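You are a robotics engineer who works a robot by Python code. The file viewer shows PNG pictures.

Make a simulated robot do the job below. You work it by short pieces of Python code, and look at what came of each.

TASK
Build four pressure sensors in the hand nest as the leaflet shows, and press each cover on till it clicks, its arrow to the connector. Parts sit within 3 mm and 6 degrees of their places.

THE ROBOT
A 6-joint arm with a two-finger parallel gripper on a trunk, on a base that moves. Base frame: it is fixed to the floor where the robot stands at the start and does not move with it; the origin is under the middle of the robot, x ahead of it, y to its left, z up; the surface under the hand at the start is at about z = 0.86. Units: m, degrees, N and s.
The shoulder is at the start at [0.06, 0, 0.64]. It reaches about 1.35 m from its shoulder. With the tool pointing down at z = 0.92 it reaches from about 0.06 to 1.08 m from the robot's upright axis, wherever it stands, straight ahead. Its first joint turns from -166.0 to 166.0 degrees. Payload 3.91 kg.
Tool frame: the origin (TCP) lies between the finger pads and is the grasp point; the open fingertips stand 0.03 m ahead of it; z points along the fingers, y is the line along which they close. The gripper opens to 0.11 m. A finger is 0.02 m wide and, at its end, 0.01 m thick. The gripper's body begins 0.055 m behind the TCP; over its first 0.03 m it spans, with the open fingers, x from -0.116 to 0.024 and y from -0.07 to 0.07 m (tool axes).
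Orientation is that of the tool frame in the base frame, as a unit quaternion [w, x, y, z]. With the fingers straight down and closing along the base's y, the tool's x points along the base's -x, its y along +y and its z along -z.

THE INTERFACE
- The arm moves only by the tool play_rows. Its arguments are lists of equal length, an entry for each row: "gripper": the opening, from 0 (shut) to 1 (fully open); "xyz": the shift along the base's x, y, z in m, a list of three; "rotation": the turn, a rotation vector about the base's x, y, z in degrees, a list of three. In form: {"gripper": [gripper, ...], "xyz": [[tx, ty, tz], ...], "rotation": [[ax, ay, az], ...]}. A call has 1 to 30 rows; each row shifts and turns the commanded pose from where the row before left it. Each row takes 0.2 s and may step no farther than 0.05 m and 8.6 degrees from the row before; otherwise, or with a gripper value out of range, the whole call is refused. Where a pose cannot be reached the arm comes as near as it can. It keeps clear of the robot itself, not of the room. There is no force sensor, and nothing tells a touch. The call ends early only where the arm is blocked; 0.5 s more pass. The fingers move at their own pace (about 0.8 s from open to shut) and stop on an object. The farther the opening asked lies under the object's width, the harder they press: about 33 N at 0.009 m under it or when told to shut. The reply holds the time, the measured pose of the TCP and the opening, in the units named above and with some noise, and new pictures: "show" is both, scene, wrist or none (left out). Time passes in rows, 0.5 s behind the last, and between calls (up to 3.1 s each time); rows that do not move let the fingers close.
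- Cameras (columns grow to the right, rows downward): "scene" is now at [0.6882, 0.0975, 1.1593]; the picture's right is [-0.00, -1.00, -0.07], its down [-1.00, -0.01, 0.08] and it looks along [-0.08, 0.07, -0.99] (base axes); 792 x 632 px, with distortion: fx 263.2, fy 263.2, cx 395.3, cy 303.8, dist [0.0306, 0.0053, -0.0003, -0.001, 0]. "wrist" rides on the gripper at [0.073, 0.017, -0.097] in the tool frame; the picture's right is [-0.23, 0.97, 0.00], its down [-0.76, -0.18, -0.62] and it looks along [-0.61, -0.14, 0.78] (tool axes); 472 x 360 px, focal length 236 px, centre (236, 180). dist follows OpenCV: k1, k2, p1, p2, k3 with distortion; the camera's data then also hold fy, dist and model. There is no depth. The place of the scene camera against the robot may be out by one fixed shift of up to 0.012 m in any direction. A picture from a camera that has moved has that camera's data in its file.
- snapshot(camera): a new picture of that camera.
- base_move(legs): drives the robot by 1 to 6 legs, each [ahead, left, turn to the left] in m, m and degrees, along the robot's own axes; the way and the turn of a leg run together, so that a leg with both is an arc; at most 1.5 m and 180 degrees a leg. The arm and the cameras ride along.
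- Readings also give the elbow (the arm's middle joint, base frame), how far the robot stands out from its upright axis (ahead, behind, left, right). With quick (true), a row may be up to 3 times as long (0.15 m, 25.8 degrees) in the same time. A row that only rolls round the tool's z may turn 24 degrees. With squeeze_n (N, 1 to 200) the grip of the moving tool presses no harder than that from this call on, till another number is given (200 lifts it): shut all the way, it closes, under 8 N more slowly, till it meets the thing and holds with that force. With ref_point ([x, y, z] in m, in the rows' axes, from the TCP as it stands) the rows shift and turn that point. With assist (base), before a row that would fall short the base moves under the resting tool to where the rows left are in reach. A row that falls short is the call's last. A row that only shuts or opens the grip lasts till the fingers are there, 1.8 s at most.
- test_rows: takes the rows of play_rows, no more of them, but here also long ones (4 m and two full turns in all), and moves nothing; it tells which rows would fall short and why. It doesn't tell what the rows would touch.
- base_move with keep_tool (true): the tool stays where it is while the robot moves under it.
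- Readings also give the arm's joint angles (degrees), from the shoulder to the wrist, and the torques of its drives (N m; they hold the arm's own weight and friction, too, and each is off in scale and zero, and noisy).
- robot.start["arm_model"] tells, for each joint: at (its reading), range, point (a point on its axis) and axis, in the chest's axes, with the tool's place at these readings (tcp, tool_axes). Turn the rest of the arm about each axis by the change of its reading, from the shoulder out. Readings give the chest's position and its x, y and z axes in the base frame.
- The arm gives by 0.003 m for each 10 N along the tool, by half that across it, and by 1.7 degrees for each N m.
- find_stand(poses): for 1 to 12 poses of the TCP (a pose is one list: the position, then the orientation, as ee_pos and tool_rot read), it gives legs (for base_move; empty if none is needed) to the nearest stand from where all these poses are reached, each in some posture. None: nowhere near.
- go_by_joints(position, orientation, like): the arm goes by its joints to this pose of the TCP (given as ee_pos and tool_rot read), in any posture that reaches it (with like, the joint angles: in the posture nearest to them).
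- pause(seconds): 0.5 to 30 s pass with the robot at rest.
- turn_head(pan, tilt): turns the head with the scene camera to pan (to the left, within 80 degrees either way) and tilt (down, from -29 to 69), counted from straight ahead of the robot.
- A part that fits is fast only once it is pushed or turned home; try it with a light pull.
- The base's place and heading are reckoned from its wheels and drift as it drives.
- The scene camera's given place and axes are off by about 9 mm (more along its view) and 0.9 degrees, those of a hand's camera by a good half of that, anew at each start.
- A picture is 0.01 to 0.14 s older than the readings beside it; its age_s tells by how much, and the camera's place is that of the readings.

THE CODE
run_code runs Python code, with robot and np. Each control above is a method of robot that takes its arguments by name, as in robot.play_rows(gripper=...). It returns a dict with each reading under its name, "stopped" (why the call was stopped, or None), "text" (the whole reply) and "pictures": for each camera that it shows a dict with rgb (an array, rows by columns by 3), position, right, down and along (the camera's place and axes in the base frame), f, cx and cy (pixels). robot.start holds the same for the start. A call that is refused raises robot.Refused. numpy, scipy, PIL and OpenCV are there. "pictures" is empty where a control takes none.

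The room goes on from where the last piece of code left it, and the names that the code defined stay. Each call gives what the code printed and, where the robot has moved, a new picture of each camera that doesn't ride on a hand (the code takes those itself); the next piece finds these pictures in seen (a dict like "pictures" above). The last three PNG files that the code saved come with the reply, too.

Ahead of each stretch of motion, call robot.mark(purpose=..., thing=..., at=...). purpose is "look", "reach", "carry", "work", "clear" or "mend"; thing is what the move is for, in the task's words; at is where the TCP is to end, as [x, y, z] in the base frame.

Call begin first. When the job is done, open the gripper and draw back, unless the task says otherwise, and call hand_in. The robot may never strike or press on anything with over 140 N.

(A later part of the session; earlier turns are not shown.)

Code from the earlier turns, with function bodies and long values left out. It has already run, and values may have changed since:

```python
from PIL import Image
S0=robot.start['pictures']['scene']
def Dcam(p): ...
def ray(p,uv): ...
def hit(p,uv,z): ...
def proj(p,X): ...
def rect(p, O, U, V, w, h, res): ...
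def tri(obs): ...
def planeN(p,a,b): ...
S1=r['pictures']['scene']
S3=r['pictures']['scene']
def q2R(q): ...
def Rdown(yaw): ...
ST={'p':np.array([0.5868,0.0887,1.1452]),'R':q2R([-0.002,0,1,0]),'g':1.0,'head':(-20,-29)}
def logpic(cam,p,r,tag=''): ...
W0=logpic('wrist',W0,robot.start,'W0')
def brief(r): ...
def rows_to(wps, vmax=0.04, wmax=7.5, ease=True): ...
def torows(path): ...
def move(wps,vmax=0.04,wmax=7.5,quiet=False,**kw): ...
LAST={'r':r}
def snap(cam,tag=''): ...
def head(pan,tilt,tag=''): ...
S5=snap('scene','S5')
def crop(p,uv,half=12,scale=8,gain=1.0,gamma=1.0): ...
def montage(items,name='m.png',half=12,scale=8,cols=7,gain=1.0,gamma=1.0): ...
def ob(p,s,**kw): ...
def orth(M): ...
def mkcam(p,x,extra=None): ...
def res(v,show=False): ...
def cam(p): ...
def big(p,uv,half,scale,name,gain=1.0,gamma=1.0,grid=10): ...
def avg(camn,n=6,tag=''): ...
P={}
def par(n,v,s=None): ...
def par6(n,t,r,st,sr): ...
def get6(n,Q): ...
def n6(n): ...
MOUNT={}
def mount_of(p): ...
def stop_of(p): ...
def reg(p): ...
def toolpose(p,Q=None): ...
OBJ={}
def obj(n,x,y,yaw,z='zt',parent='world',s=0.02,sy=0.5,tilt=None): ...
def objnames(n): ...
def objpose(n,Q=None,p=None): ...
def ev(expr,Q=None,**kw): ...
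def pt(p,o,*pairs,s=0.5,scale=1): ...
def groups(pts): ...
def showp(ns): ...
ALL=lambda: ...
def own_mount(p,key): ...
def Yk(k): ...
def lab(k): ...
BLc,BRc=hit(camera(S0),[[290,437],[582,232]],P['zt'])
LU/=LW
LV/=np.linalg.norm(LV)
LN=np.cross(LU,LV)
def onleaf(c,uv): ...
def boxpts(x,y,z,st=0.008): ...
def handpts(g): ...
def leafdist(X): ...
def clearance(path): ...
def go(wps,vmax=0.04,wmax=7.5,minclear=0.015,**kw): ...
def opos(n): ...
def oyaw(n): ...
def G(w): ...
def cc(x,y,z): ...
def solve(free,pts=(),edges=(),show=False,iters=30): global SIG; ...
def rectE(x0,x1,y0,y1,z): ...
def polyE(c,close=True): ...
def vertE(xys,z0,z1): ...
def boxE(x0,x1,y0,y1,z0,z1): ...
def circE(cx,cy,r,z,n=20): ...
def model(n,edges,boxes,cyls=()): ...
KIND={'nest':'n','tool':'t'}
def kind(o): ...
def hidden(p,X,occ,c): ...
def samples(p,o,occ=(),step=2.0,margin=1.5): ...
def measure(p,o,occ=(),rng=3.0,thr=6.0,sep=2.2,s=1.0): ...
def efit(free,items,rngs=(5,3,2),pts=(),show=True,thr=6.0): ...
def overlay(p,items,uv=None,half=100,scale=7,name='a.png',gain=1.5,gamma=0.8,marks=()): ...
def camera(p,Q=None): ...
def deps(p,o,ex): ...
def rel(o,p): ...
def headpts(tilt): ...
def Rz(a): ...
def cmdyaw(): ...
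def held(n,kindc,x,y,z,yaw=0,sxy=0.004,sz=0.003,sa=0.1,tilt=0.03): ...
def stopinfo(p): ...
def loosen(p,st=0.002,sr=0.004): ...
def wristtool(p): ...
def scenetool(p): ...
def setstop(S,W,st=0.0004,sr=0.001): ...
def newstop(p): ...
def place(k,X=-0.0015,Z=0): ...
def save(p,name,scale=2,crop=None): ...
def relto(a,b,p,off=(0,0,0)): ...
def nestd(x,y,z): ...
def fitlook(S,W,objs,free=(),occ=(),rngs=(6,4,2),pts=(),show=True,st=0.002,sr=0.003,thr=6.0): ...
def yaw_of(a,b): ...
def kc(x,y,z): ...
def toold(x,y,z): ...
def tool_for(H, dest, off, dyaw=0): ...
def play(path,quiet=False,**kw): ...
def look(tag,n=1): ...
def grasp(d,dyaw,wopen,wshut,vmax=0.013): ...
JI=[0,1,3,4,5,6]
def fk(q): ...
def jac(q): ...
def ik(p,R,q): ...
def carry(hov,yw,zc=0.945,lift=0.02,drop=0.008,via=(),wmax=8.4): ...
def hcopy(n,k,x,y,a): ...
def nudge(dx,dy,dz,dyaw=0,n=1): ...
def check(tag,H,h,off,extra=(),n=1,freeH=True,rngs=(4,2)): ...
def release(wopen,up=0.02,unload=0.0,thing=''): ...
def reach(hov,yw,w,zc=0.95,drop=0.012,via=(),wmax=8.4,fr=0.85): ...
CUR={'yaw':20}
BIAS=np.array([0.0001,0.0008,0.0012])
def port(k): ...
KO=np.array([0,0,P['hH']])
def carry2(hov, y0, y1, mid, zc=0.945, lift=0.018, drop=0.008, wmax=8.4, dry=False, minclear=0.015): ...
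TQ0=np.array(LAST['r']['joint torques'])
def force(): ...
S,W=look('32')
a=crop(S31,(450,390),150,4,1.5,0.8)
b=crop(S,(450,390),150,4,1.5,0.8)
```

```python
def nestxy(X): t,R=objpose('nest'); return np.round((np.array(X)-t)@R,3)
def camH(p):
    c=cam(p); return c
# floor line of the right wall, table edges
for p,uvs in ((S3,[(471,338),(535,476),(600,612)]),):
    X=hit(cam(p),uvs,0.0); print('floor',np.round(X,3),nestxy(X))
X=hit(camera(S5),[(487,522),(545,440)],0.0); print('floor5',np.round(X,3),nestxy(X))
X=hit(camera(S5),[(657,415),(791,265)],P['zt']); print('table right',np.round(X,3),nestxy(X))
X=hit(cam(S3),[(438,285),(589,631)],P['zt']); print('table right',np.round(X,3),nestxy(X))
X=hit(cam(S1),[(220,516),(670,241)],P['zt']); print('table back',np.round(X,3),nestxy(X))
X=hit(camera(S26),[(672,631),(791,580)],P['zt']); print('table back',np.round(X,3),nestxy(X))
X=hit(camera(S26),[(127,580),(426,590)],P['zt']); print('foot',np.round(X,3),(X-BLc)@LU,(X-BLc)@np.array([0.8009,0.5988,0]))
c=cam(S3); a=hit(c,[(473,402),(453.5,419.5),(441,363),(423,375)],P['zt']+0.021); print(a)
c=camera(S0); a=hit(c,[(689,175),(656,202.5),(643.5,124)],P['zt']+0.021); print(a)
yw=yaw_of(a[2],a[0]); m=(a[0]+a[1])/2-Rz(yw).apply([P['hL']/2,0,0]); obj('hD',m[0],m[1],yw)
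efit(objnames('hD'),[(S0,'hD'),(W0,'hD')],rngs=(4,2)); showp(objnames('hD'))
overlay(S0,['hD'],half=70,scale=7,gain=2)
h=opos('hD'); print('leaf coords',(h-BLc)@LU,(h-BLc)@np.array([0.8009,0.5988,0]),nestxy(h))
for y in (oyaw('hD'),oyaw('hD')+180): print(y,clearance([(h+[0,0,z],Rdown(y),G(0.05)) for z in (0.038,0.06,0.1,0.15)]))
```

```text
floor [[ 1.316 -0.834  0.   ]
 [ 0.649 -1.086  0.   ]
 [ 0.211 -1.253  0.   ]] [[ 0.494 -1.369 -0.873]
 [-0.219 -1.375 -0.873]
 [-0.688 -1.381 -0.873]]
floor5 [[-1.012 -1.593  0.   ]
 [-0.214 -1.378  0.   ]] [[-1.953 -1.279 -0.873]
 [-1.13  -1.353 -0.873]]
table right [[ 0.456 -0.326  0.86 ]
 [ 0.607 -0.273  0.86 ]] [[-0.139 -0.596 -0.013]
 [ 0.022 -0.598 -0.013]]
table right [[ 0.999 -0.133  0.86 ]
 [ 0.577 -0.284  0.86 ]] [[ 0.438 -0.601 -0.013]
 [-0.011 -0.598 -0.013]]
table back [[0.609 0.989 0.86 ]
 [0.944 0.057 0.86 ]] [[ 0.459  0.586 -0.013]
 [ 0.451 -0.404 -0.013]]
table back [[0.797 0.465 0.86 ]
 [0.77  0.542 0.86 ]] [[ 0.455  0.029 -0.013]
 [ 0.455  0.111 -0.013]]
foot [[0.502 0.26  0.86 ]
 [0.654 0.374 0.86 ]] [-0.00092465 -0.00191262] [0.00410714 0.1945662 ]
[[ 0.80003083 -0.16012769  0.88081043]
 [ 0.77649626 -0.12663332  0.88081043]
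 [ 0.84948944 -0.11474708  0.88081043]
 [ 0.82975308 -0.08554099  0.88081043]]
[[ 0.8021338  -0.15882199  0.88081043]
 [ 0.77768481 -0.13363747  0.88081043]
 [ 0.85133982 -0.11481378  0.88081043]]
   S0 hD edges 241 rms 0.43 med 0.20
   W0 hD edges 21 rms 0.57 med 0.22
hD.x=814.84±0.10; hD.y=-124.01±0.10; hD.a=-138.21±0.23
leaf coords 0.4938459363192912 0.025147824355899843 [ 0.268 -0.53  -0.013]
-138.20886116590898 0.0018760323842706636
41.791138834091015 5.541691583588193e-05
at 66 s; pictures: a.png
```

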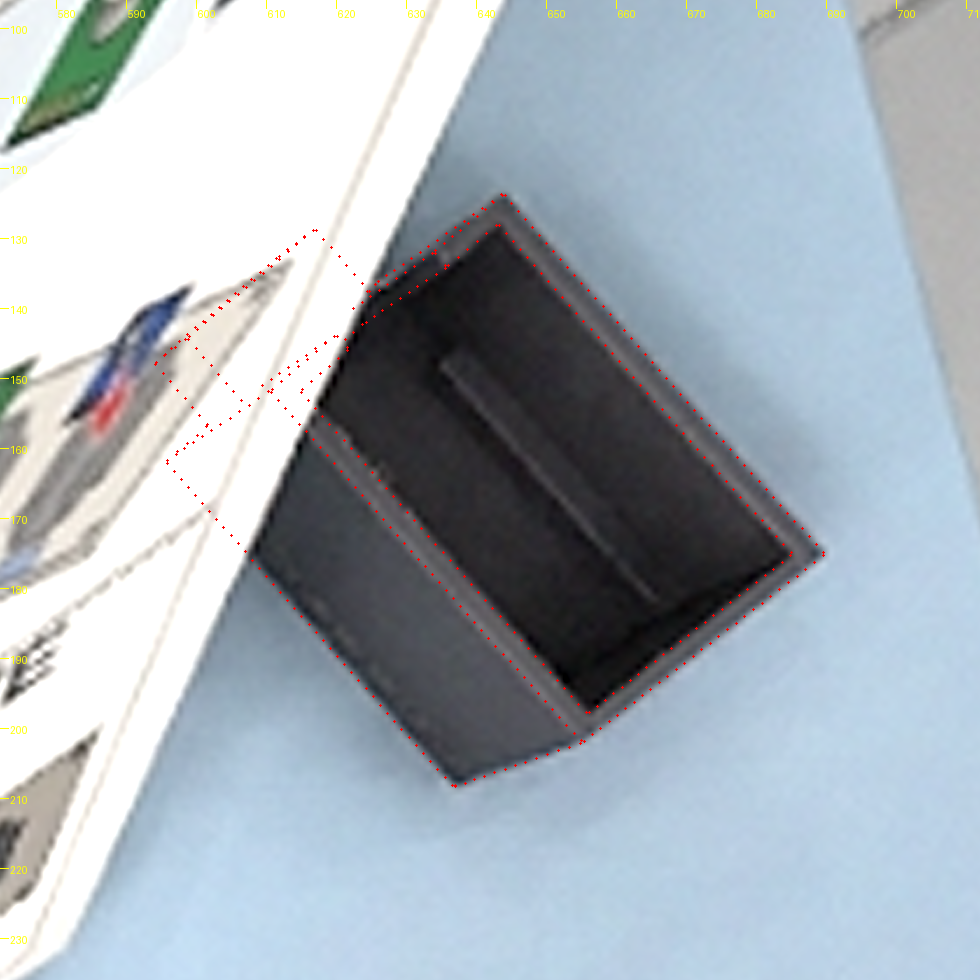

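```python
for n in objnames('hx'): del P[n]
del OBJ['hx']
KIND['k1']='k'; obj('k1',0,0,0,z=(P['hH']+0.0006,0.001),parent='h1',s=0.001,sy=0.01)
robot.mark(purpose="carry",thing="sensor 1 back down in place 1",at=list(ST['p']+[0,0,-0.003]))
p0=ST['p'].copy(); R0=ST['R']; p1=p0+nestd(-0.1,0.1,-4.2)
r=play([(p0+nestd(-0.1,0.1,-2.5),R0,ST['g']),(p1,R0,ST['g'])],quiet=True)
release(0.02,up=0.02,unload=0.0,thing="sensor 1")
h=opos('hB'); yw=oyaw('hB')
robot.mark(purpose="reach",thing="housing",at=[h[0],h[1],P['zt']+0.039])
r=reach(np.array([h[0],h[1],P['zt']+0.03+0.033])-BIAS,yw,0.05,zc=0.96)
S,W=look('33')
fitlook(S,W,['hB','hC','cB','gA'],['hB'],['hB'],st=0.001,sr=0.002); print(rel('hB',S))
save(W,'w.png',2)
```

```text
rows 16 leaflet clearance 0.057
t 72.0 ee [0.4899, -0.1001, 0.9235] err mm [-0.3 -0.5  1.9] rot err [ 0.13 -0.09 -0.01] w 0.0495 stopped None
  j [13.2, -14.3, 0.0, 119.2, 0.1, 75.0, -32.1] tq [-0.96, -7.57, -1.07, -16.8, 0.25, -0.19, 0.02]
   S33 hB edges 539 rms 0.26 med 0.16
   S33 hC edges 499 rms 0.33 med 0.14
   S33 cB edges 259 rms 0.40 med 0.18
   S33 gA edges 12 rms 1.20 med 1.19
   W33 hB edges 235 rms 0.38 med 0.22
   W33 hC edges 296 rms 0.48 med 0.33
   W33 gA edges 21 rms 0.91 med 0.74
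true-read mm [ 0.63 -0.79 -0.38] true-cmd mm [ 0.33 -1.33  1.51] rot-cmd [-0.01 -0.03  0.01]
(array([  0.53,   2.16, -63.31]), array([ 0.02,  0.03, -0.03]))
at 72 s; pictures: scene, w.png
```

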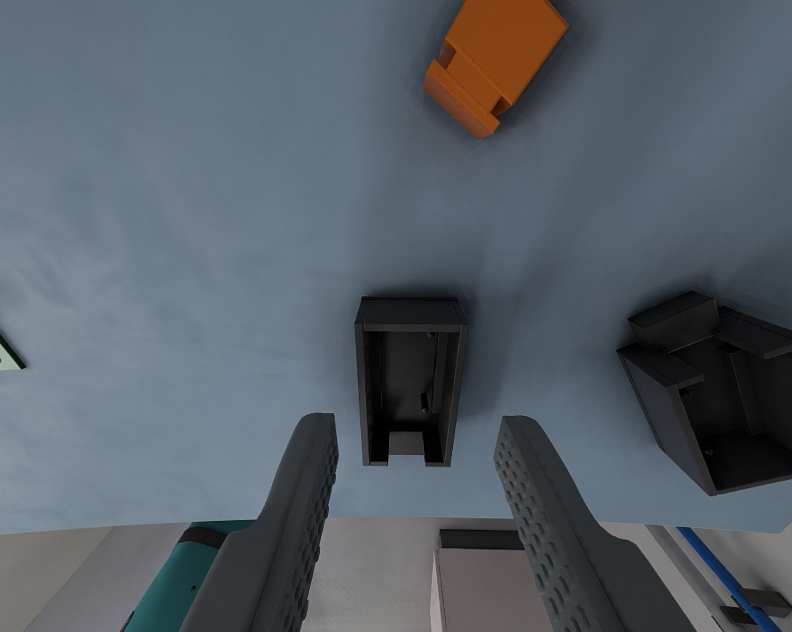

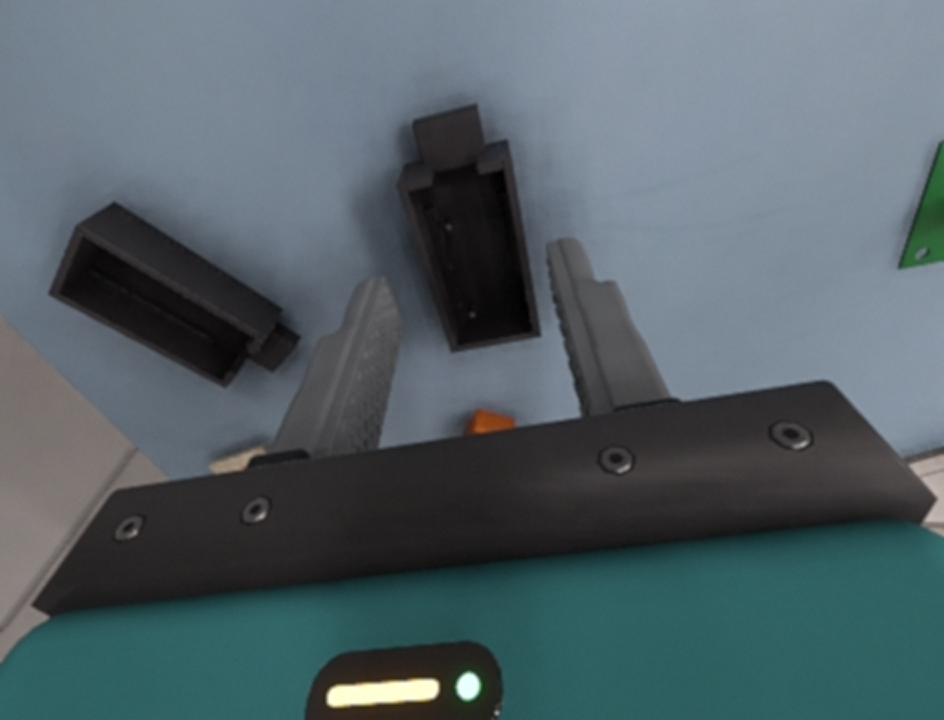

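```python
r=grasp((0.5,1.8,-24.3),0,0.046,0.027)
S,W=look('34')
held('H2','h',0,0,-0.039,tilt=0.01)
fitlook(S,W,['H2','hC','cB'],['H2'],['H2'],st=0.001,sr=0.002,show=False); showp(objnames('H2'))
assert 0.033<LAST['r']['width']<0.037
def HO(k): return np.array([-0.00165,(2.5-k)*P['pit'],P['hz']])
fin,yw=tool_for('H2','nest',HO(2))
robot.mark(purpose="carry",thing="housing to place 2",at=list(fin))
r=carry(fin+[0,0,0.010]-BIAS,yw,zc=0.945,drop=0.01); CUR['yaw']=yw
def checkH(tag,H,k,others=()):
    S,W=look(tag)
    fitlook(S,W,['nest',H],[H],[H]+list(others),rngs=(5,3,2),show=False)
    showp(objnames(H)); e=relto(H,'nest',S,HO(k)); print('REL',e); return S,W,e
S,W,e=checkH('35','H2',2,['h1','k1','c1'])
overlay(S,[('nest',['H2','h1','k1']),'H2'],uv=(400,380),half=250,scale=3,gain=1.4)
```

```text
t 73.7 ee [0.4904, -0.0969, 0.8997] err mm [0.3 0.8 2.4] rot err [ 0.17 -0.32 -0.12] w 0.0349 stopped None
  j [12.9, -14.0, 0.0, 121.5, 0.3, 72.0, -31.8] tq [-0.43, -8.67, -0.52, -17.18, 0.19, -0.12, -0.04]
true-read mm [-0.14 -0.64 -1.32] true-cmd mm [0.16 0.15 1.07] rot-cmd [ 0.3  -0.17  0.03]
H2.x=-0.39±0.05; H2.y=0.07±0.04; H2.a=-0.01±0.04; H2.z=-38.23±0.04; H2.rx=-0.15±0.11; H2.ry=0.36±0.04
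rows 16 leaflet clearance 0.056
t 77.9 ee [0.3657, 0.3191, 0.9226] err mm [0.  2.  1.5] rot err [ 0.04 -0.23 -0.25] w 0.0349 stopped None
  j [-46.3, -14.3, 0.0, 119.3, -0.1, 74.8, 26.4] tq [-0.6, -9.38, -0.96, -16.93, 0.11, -0.18, -0.07]
true-read mm [ 0.33 -1.08 -0.02] true-cmd mm [0.35 0.96 1.51] rot-cmd [ 0.08 -0.24 -0.26]
H2.x=-0.19±0.05; H2.y=0.07±0.04; H2.a=-0.01±0.04; H2.z=-38.14±0.04; H2.rx=-0.17±0.12; H2.ry=0.31±0.04
REL (array([ 0.65,  0.06, 10.4 ]), array([-0.18,  0.07, -0.25]))
at 78 s; pictures: scene, a.png
```

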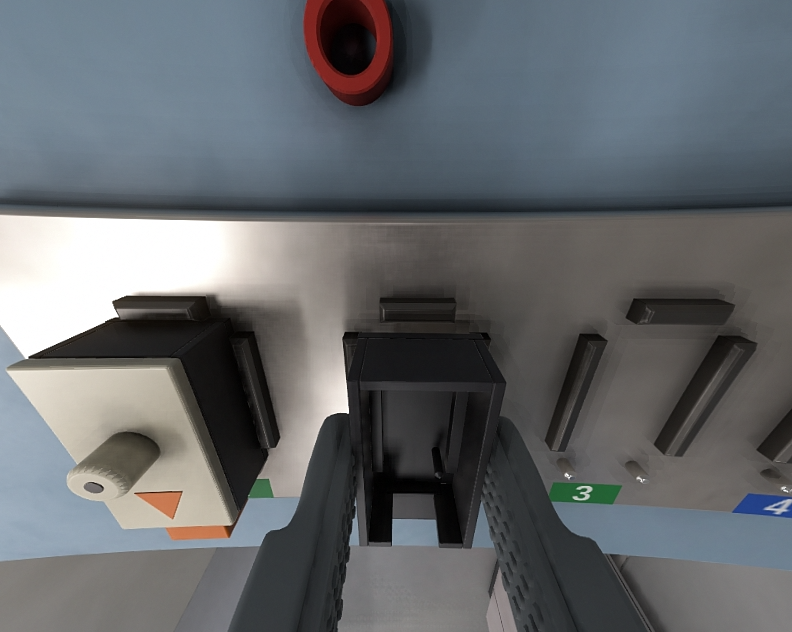

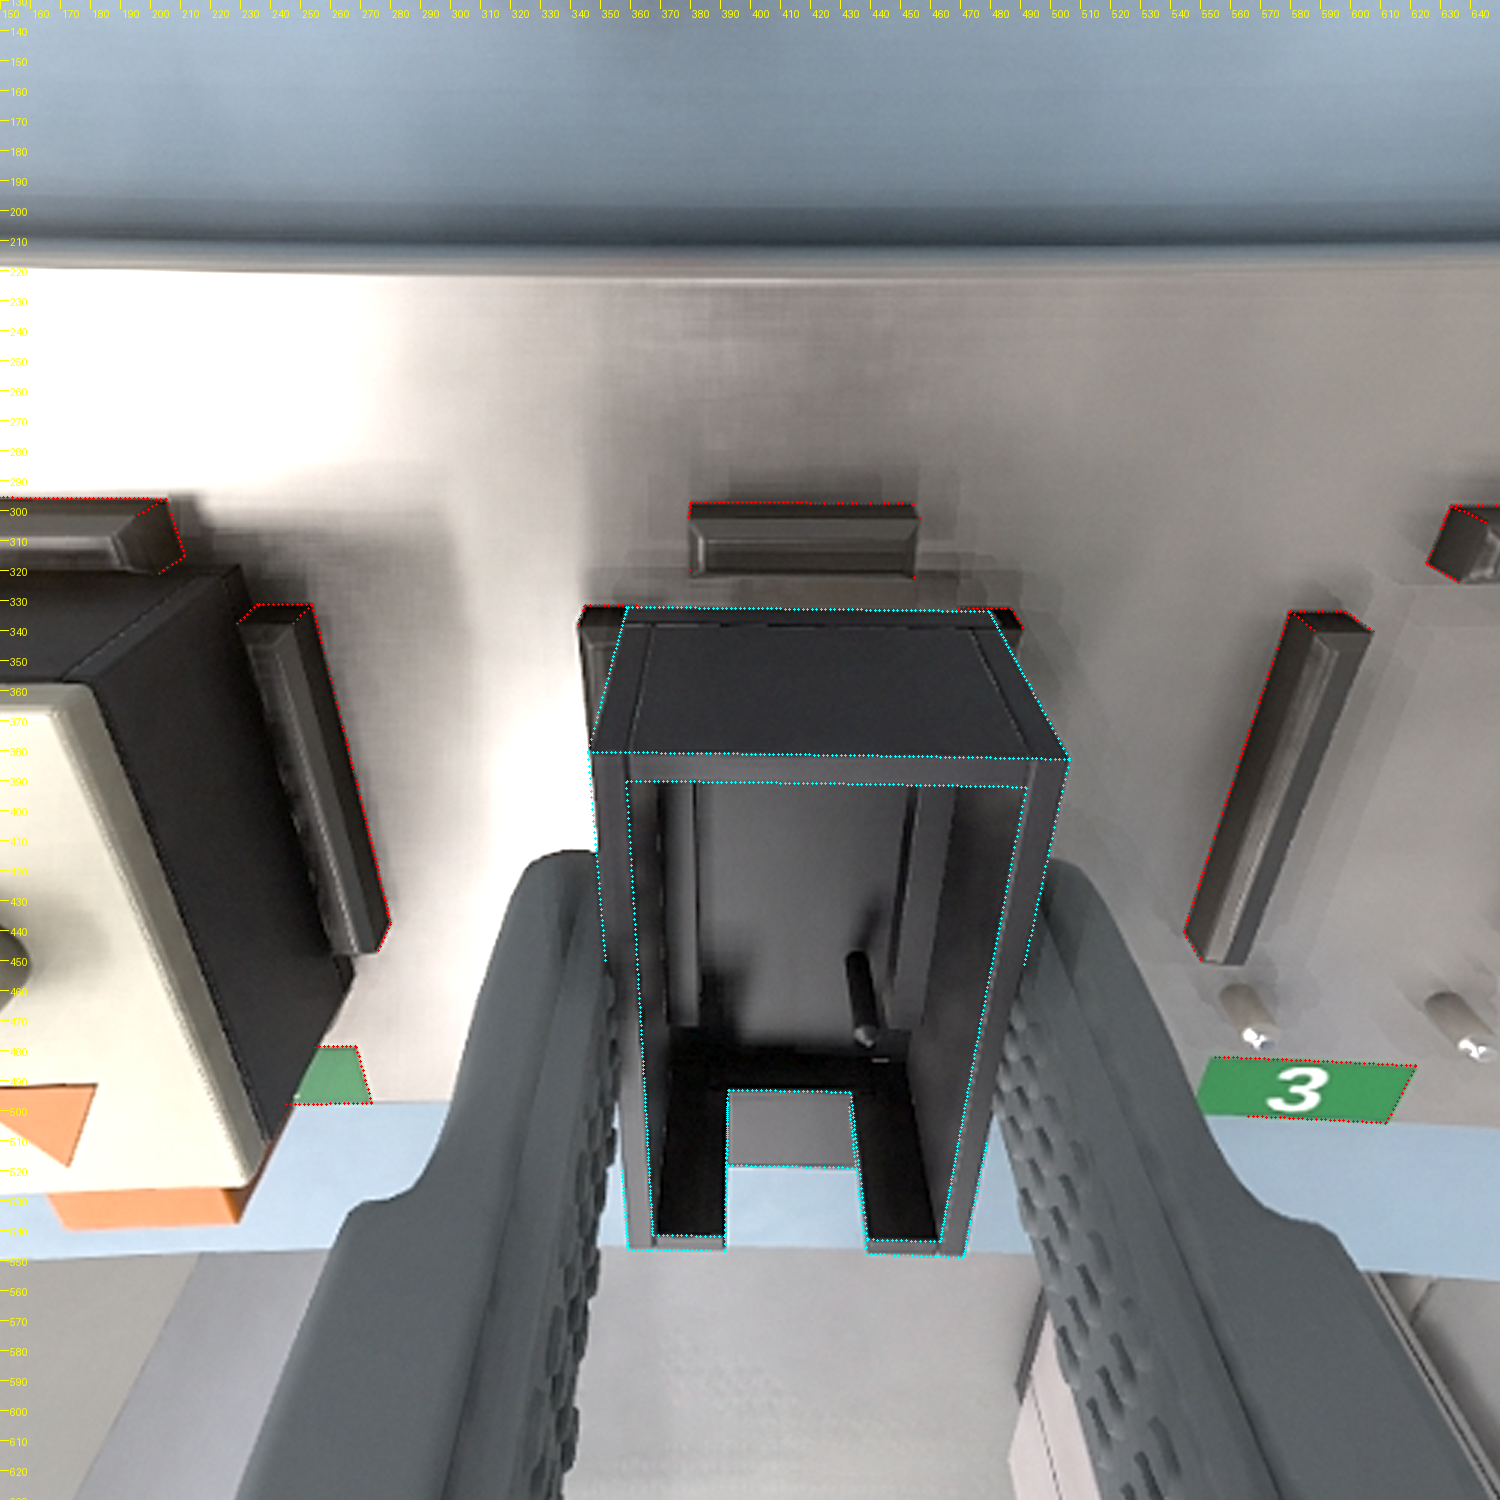

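```python
def lower(dx,dy,dz,dyaw=0,n=3):
    p0=ST['p'].copy(); R=Rdown(cmdyaw()+dyaw)
    return play([(p0+nestd(dx,dy,dz*(k+1)/n),R,ST['g']) for k in range(n)])
r=lower(-0.55,-0.05,-11,0.15,n=4)
S,W,e=checkH('36','H2',2,['h1','k1','c1'])
# size of the gripper body, from its front plate in the wrist picture
c=camera(W); t,R=objpose('tool',P,W)
for uv in [(175/3,735/3),(1245/3,572/3),(50/3,907/3),(1405/3,748/3)]:
    d=R.T@ray(c,[uv])[0]; o=R.T@(c['position']-t); print(np.round(o+d*(-0.024-o[0])/d[0],4))
```

```text
t 79.0 ee [0.3648, 0.3165, 0.9127] err mm [-0.4 -0.3  2.6] rot err [ 0.17 -0.32 -0.4 ] w 0.0349 stopped None
  j [-46.3, -14.2, 0.0, 120.3, -0.2, 73.6, 26.4] tq [-0.97, -7.84, -0.93, -16.81, 0.07, -0.22, 0.02]
true-read mm [ 0.85  1.12 -0.43] true-cmd mm [0.46 0.8  2.21] rot-cmd [ 0.16 -0.28 -0.43]
H2.x=-0.17±0.05; H2.y=0.07±0.04; H2.a=0.01±0.04; H2.z=-38.13±0.04; H2.rx=-0.19±0.12; H2.ry=0.29±0.04
REL (array([ 0.22, -0.15,  0.1 ]), array([-0.13, -0.03, -0.26]))
[-0.024  -0.0528  0.0569]
[-0.024   0.0542  0.0571]
[-0.024  -0.0531  0.075 ]
[-0.024   0.0543  0.075 ]
at 79 s; pictures: scene
```

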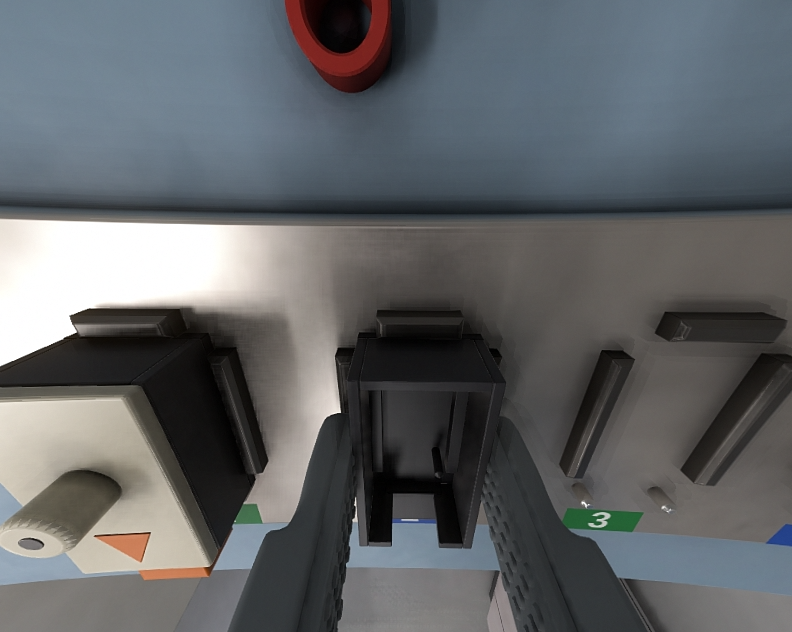

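```python
def placedH(n,k,e): hcopy(n,k,HO(k)[0]*1e3+e[0][0],HO(k)[1]*1e3+e[0][1],e[1][2])
placedH('h2',2,e)
HANDB=np.vstack([boxpts((-0.03,0.03),(-0.059,0.059),(-0.2,-0.055)),headpts(25),boxpts((0.03,0.1),(-0.015,0.05),(-0.14,-0.08)),boxpts((-0.05,0.05),(-0.05,0.05),(-0.30,-0.2))])
t,R=objpose('hD'); h=t+R@np.array([0.008,0,0]); yw=oyaw('hD')
print([round(clearance([(h+[0,0,z],Rdown(yw),G(0.05))]),3) for z in (0.038,0.06,0.1)])
release(0.046,up=0.022,thing="housing in place 2")
robot.mark(purpose="reach",thing="far housing",at=[h[0],h[1],P['zt']+0.039])
r=reach(np.array([h[0],h[1],P['zt']+0.03+0.035])-BIAS,yw,0.05,zc=0.955,via=[(0.50,0.08,0.965,-40),(0.66,-0.12,0.965,-105),(0.74,-0.155,0.96,-130)])
S,W=look('37')
fitlook(S,W,['hD','cC','kA'],['hD'],['hD'],st=0.0007,sr=0.002); print(rel('hD',S))
save(W,'w.png',3)
```

```text
[np.float64(0.015), np.float64(0.023), np.float64(0.036)]
rows 23 leaflet clearance 0.025
t 86.2 ee [0.81, -0.1302, 0.9245] err mm [ 1.2 -0.1  0.9] rot err [-0.23  0.28 -0.42] w 0.0501 stopped None
  j [9.8, 16.3, 0.0, 85.0, -0.2, 78.7, 128.8] tq [-1.85, -41.3, -1.08, -17.11, 0.16, 0.06, -0.09]
   S37 hD edges 445 rms 0.28 med 0.16
   S37 cC edges 354 rms 0.34 med 0.21
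   W37 hD edges 230 rms 0.37 med 0.33
   W37 cC edges 5 rms 0.19 med 0.14
true-read mm [ 0.43 -0.   -0.32] true-cmd mm [ 1.65 -0.06  0.57] rot-cmd [-0.14  0.29 -0.18]
(array([ -7.86,  -2.  , -64.34]), array([0.09, 0.31, 0.25]))
at 86 s; pictures: scene, w.png
```

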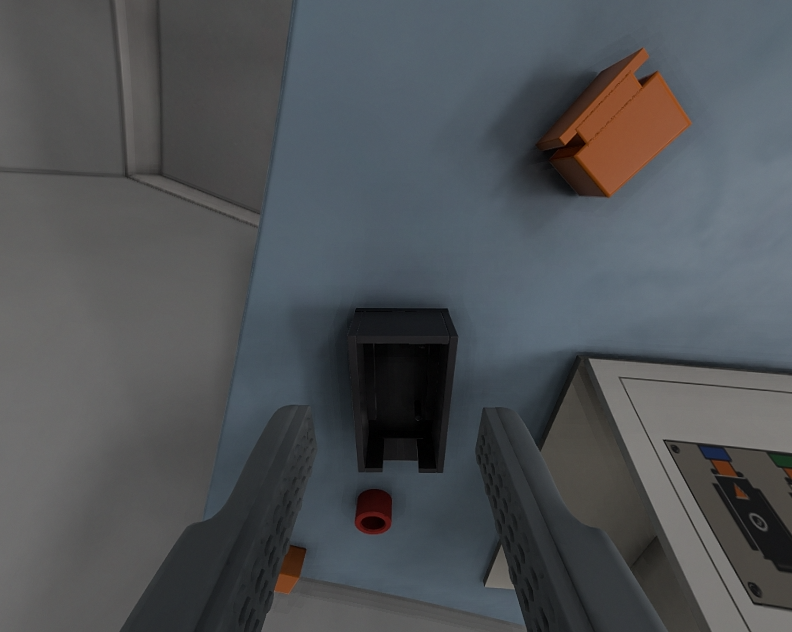

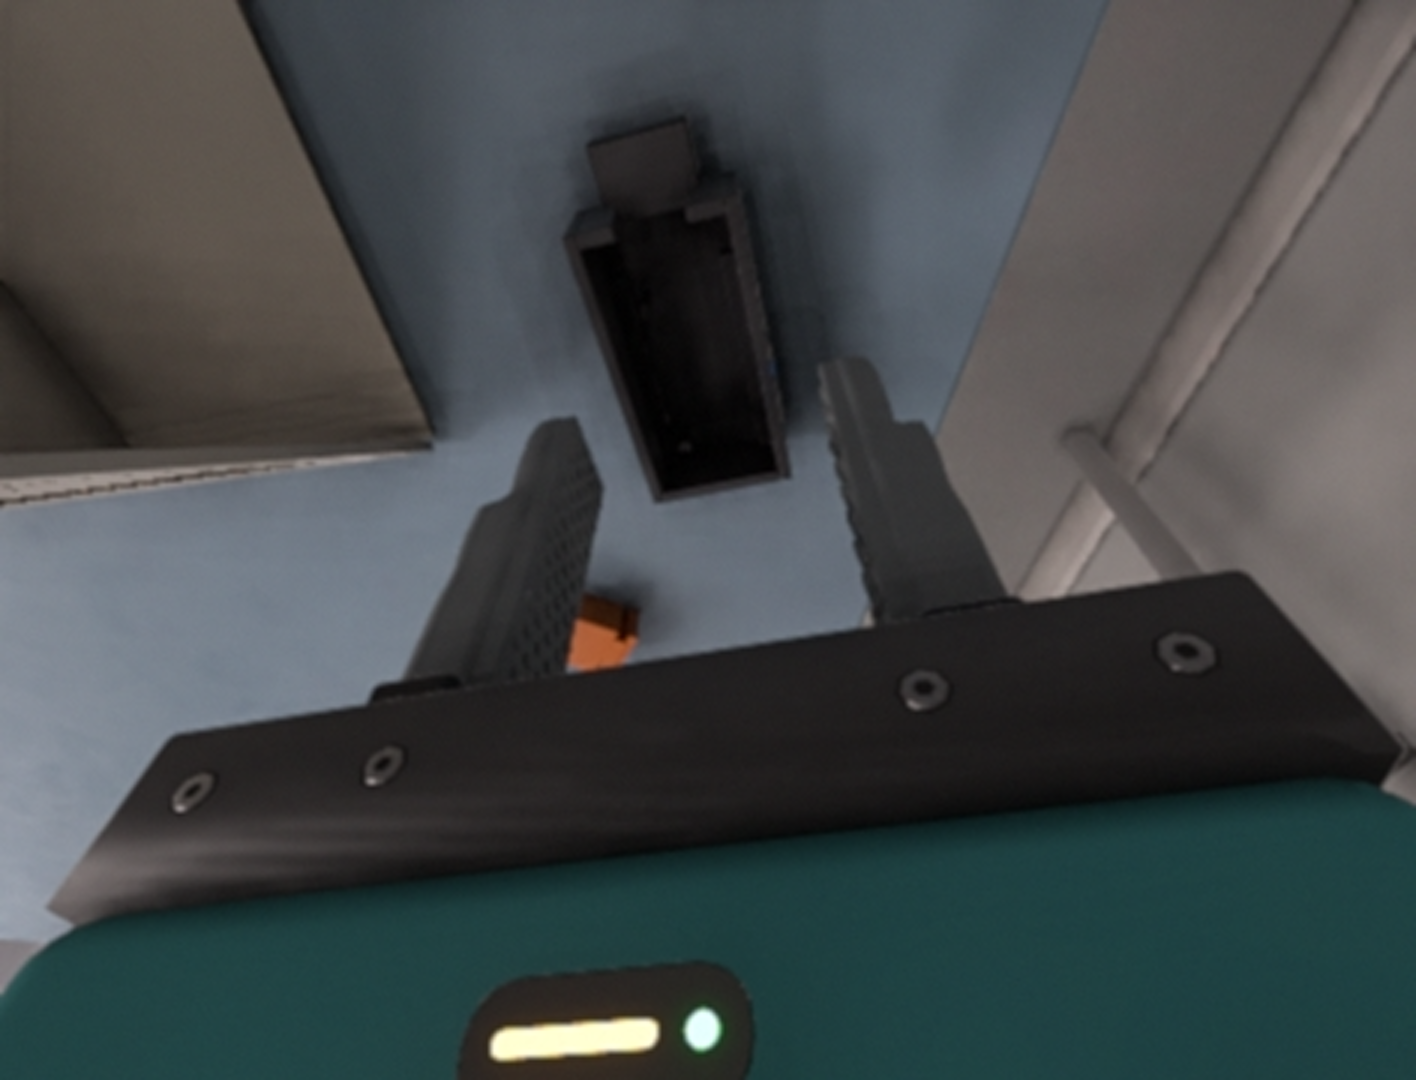

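```python
cS,cW=camera(S37),camera(W37)
def planeC(c,a,b):
    r=ray(c,[a,b]); n=np.cross(r[0],r[1]); return n/np.linalg.norm(n)
X,e=tri([(cS,(581,355)),(cW,(433/3,446/3))]); print('BR',X,e,'model',BRc)
d=np.cross(planeC(cS,(584,357),(739,631)),planeC(cW,(432/3,447/3),(0,478/3))); d/=np.linalg.norm(d); d*=np.sign(d[2]); print(d,LV)
for s in (0,0.05,0.1,0.15): 
    Y=X+d*s; print(np.round([(Y-BLc)@LU,(Y-BLc)@LV,(Y-BLc)@LN],4))
a=hit(cS,[(373.7,523)],P['zt']+P['eH'])[0]; obj('rD',a[0],a[1],0); efit(objnames('rD'),[(S37,'rD')],rngs=(5,3)); showp(objnames('rD')); print(nestxy(opos('rD')),(opos('rD')-BLc)@LU,(opos('rD')-BLc)@np.array([0.8009,0.5988,0]))
print(hit(cS,[(306,548),(302,576),(291,593)],[P['zt'],P['zt']+0.013,P['zt']+0.013]))
print('foot BR',hit(cS,[(485,587)],P['zt']+0.003))
big(S37,(330,550),70,9,'a.png',gain=2)
big(S37,(720,520),72,9,'b.png',gain=1.8)
```

```text
BR [ 0.75485434 -0.07685835  0.86197334] [np.float64(0.0008395677911853077), np.float64(0.0008395677911853638)] model [ 0.75054447 -0.08002338  0.86276315]
[0.32386103 0.39393234 0.86019262] [0.39263339 0.29354386 0.87159108]
[ 0.4202  0.0019 -0.005 ]
[ 0.4141  0.0516 -0.0055]
[ 0.408   0.1012 -0.006 ]
[ 0.4019  0.1508 -0.0065]
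   S37 rD edges 58 rms 0.39 med 0.18
rD.x=890.84±0.16; rD.y=-74.34±0.15; rD.a=-0.96±25.33
[ 0.356 -0.509 -0.013] 0.4995658099760543 0.11575254960266741
[[ 0.95750546 -0.07580126  0.85981043]
 [ 0.95546101 -0.07476487  0.87281043]
 [ 0.9760869  -0.06863263  0.87281043]]
foot BR [[0.90604871 0.03801001 0.86281043]]
at 86 s; pictures: a.png, b.png
```

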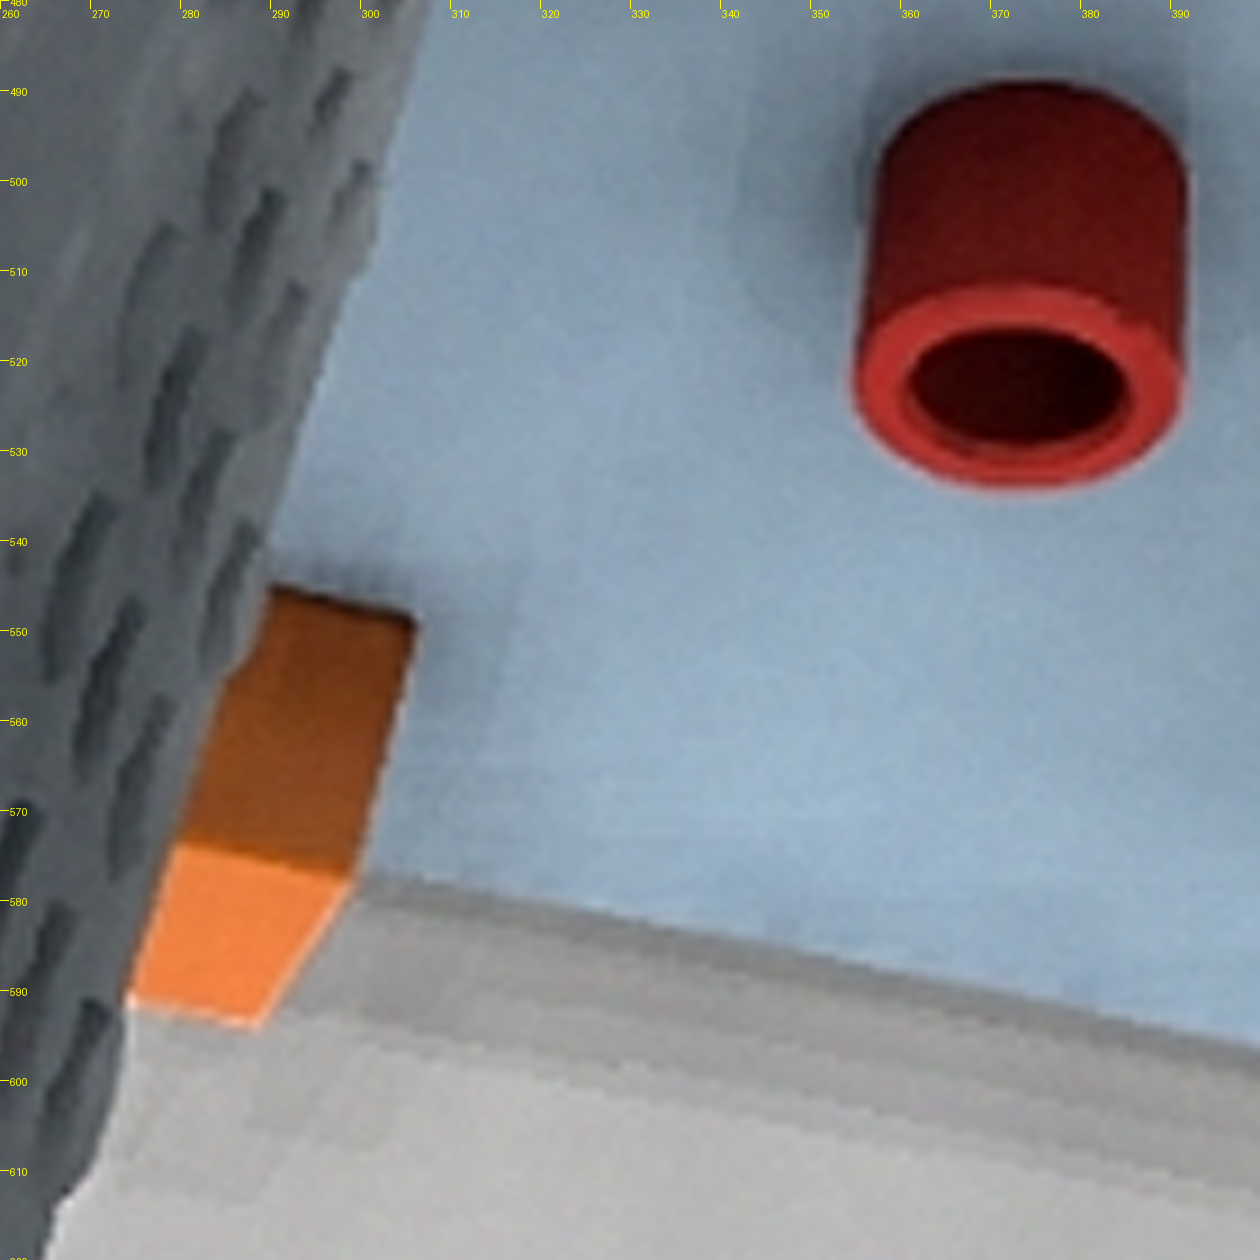

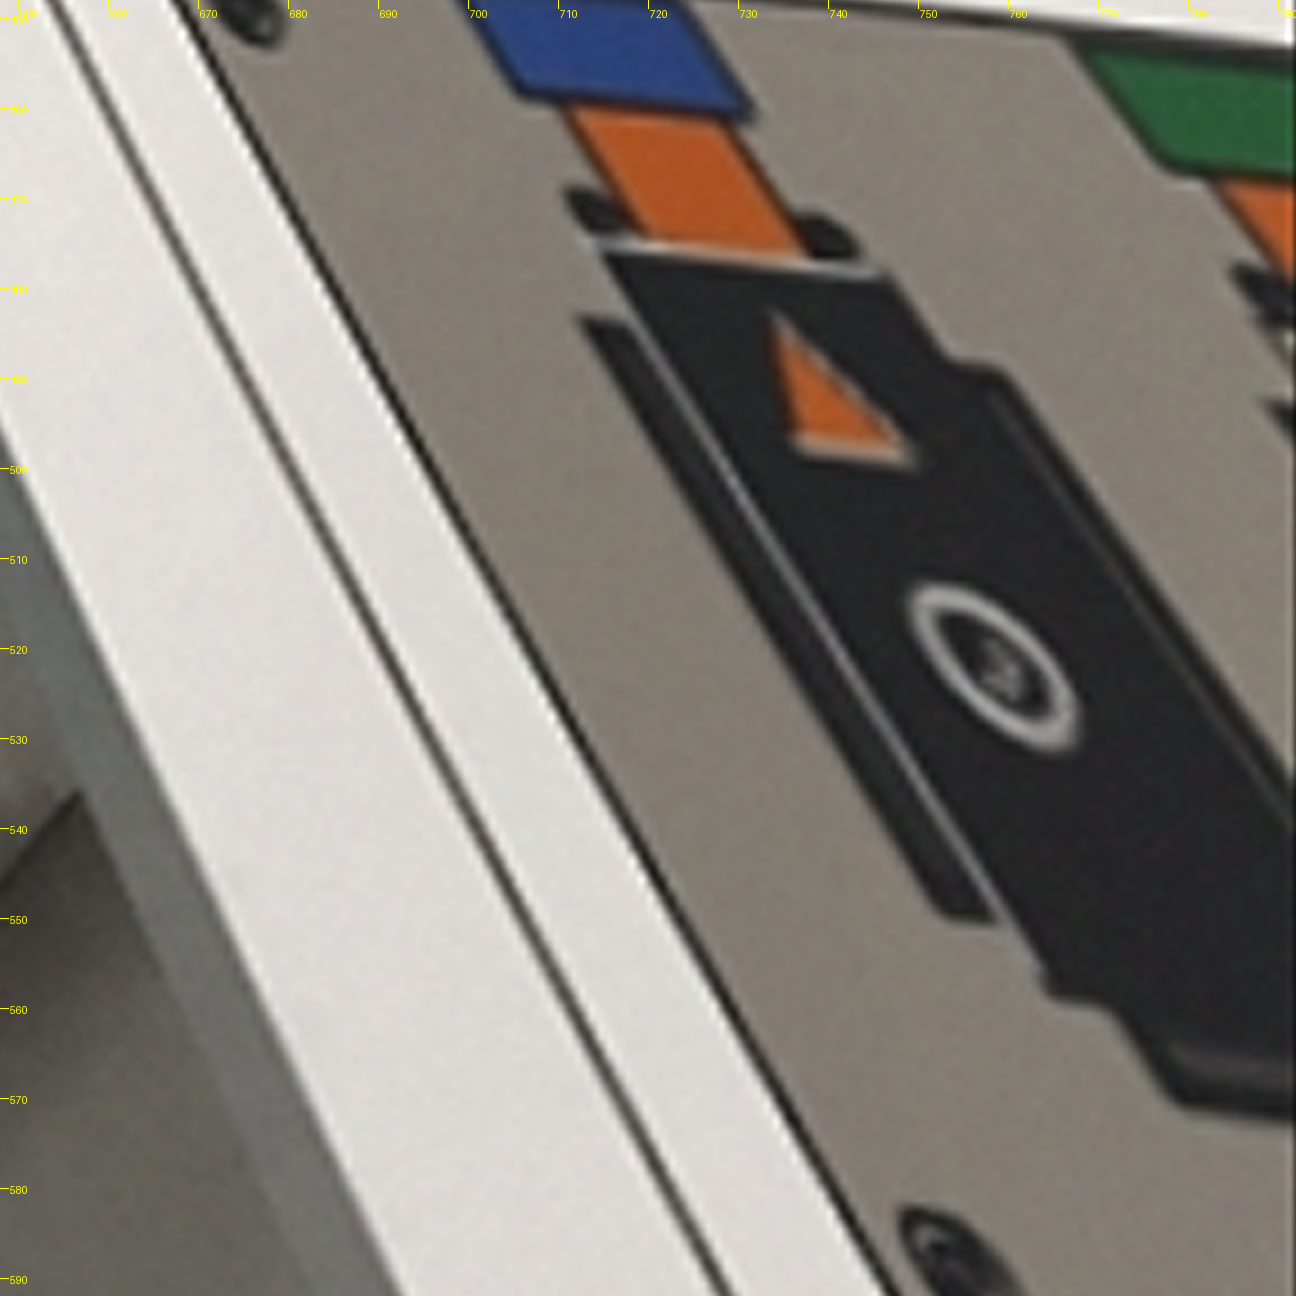

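```python
r=grasp((0.3,-1.6,-25.2),0.15,0.046,0.027)
S,W=look('38')
held('H3','h',-0.008,0,-0.039,tilt=0.01)
fitlook(S,W,['H3','cC','rD'],['H3'],['H3'],st=0.001,sr=0.002,show=False); showp(objnames('H3'))
big(S,(330,570),62,10,'a.png',gain=2)
```

```text
t 87.9 ee [0.8078, -0.1284, 0.9008] err mm [0.3 0.8 2.4] rot err [-0.06  0.47 -0.47] w 0.0348 stopped None
  j [9.7, 16.5, 0.0, 87.3, -0.2, 76.4, 128.9] tq [-1.03, -41.77, -1.01, -17.48, 0.23, 0.1, -0.02]
true-read mm [ 1.52 -0.1  -1.19] true-cmd mm [1.83 0.65 1.2 ] rot-cmd [ 0.07  0.68 -0.25]
H3.x=-7.61±0.06; H3.y=-0.11±0.04; H3.a=0.25±0.06; H3.z=-39.47±0.04; H3.rx=0.31±0.13; H3.ry=0.40±0.05
at 88 s; pictures: scene, a.png
```

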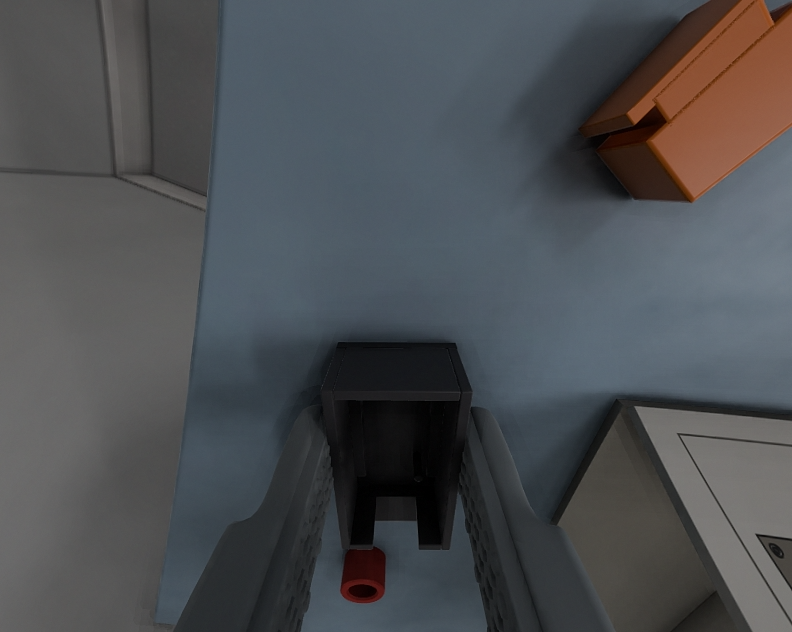

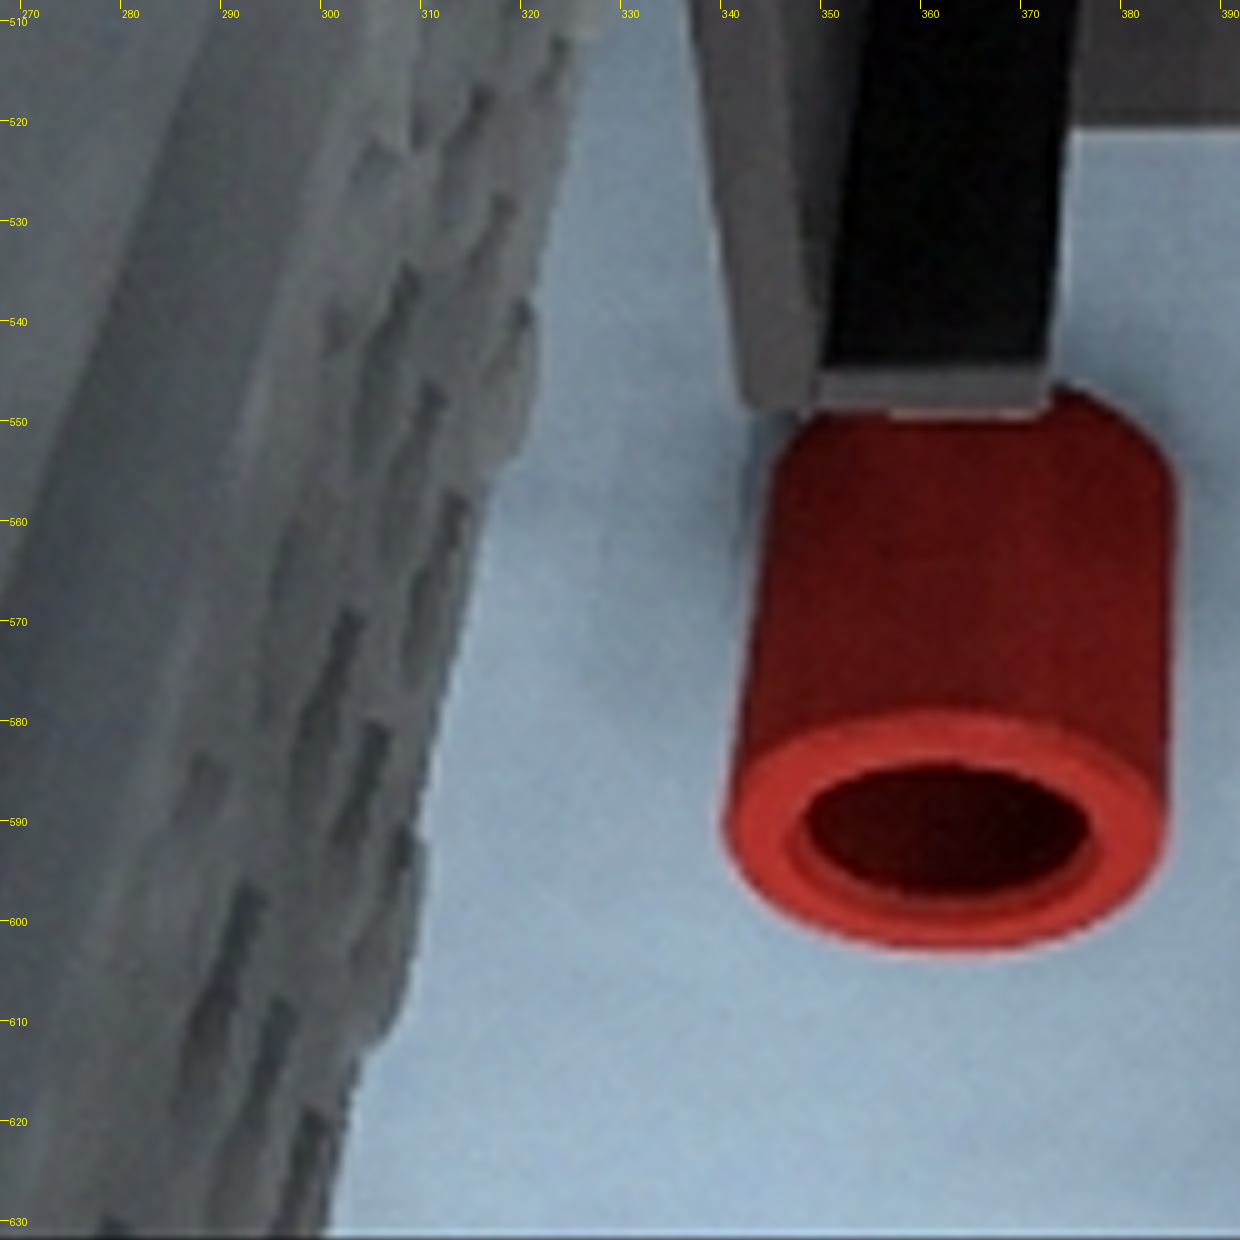

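```python
def vcam(p,yaw,which='scene'):
    Rt=Rdown(yaw).as_matrix(); k='mS_0_25' if which=='scene' else 'mW'; t,R=get6(k,P); m=MOUNT[k]; Rc=Rt@m[1]@R; ref=S38 if which=='scene' else W38
    c={k:ref[k] for k in ('f','cx','cy','fy','dist') if k in ref}; c['position']=np.array(p)+Rt@(m[0]+t)+(np.array([P['wx'],P['wy'],0]) if which=='scene' else 0); c['right'],c['down'],c['along']=Rc.T; return c
cd=np.array([0.97,-0.083,0.867])
for p,y in [((0.80,-0.135,0.95),-136),((0.78,-0.145,0.96),-130),((0.76,-0.15,0.965),-124),((0.74,-0.155,0.965),-118),((0.72,-0.15,0.965),-110),((0.70,-0.14,0.965),-105)]:
    print(p,y,np.round(proj(vcam(p,y),[cd,opos('rD')])),round(clearance([(np.array(p),Rdown(y),G(0.035))]),3))
```

```text
(0.8, -0.135, 0.95) -136 [[285. 522.]
 [367. 466.]] 0.044
(0.78, -0.145, 0.96) -130 [[260. 515.]
 [343. 468.]] 0.037
(0.76, -0.15, 0.965) -124 [[225. 511.]
 [311. 470.]] 0.044
(0.74, -0.155, 0.965) -118 [[182. 511.]
 [275. 475.]] 0.057
(0.72, -0.15, 0.965) -110 [[112. 495.]
 [220. 465.]] 0.056
(0.7, -0.14, 0.965) -105 [[ 45. 477.]
 [169. 451.]] 0.06
at 88 s; pictures: none, as the robot has not moved
```

```python
fin,yw=tool_for('H3','nest',HO(4)); hov=fin+[0,0,0.010]-BIAS
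robot.mark(purpose="carry",thing="housing to place 4",at=list(fin))
p0=ST['p'].copy(); g=ST['g']
r=go([(p0+[0,0,0.022],ST['R'],g,0.022),((0.785,-0.142,0.95),Rdown(-133),g),((0.735,-0.15,0.96),Rdown(-115),g)],wmax=8.4,minclear=0.012)
S39,W39=look('39',3)
r=go([((0.62,-0.09,0.96),Rdown(-65),g),((0.48,0.07,0.955),Rdown(-5),g),((hov[0]+0.005,hov[1]-0.018,0.945),Rdown(yw-2),g),(hov+[0,0,0.01],Rdown(yw),g,0.02),(hov,Rdown(yw),g,0.008)],wmax=8.4); CUR['yaw']=yw
S,W,e=checkH('40','H3',4,['h2'])
save(S39,'a.png',2); save(W39,'b.png',2)
```

```text
rows 6 leaflet clearance 0.018
t 89.6 ee [0.7351, -0.1488, 0.9629] err mm [0.1 1.2 2.9] rot err [-0.09  0.35 -0.58] w 0.0348 stopped None
  j [12.4, 9.2, 0.0, 90.5, -0.2, 80.3, 103.1] tq [-1.02, -34.28, -0.81, -17.46, -0.02, -0.02, -0.06]
rows 20 leaflet clearance 0.049
t 94.5 ee [0.4274, 0.1701, 0.9247] err mm [-0.1  0.6  2.4] rot err [-0.07 -0.25 -0.33] w 0.0348 stopped None
  j [-25.2, -18.0, 0.0, 122.0, -0.2, 75.8, 5.7] tq [-0.14, -4.42, -0.81, -16.97, 0.21, -0.2, -0.05]
true-read mm [-0.24  0.82 -1.12] true-cmd mm [-0.39  1.43  1.27] rot-cmd [-0.06 -0.25 -0.32]
H3.x=-7.63±0.06; H3.y=0.09±0.04; H3.a=0.24±0.05; H3.z=-39.34±0.04; H3.rx=0.14±0.12; H3.ry=0.34±0.04
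REL (array([-0.12,  0.9 , 10.17]), array([ 0.  ,  0.13, -0.33]))
at 94 s; pictures: scene, a.png, b.png
```

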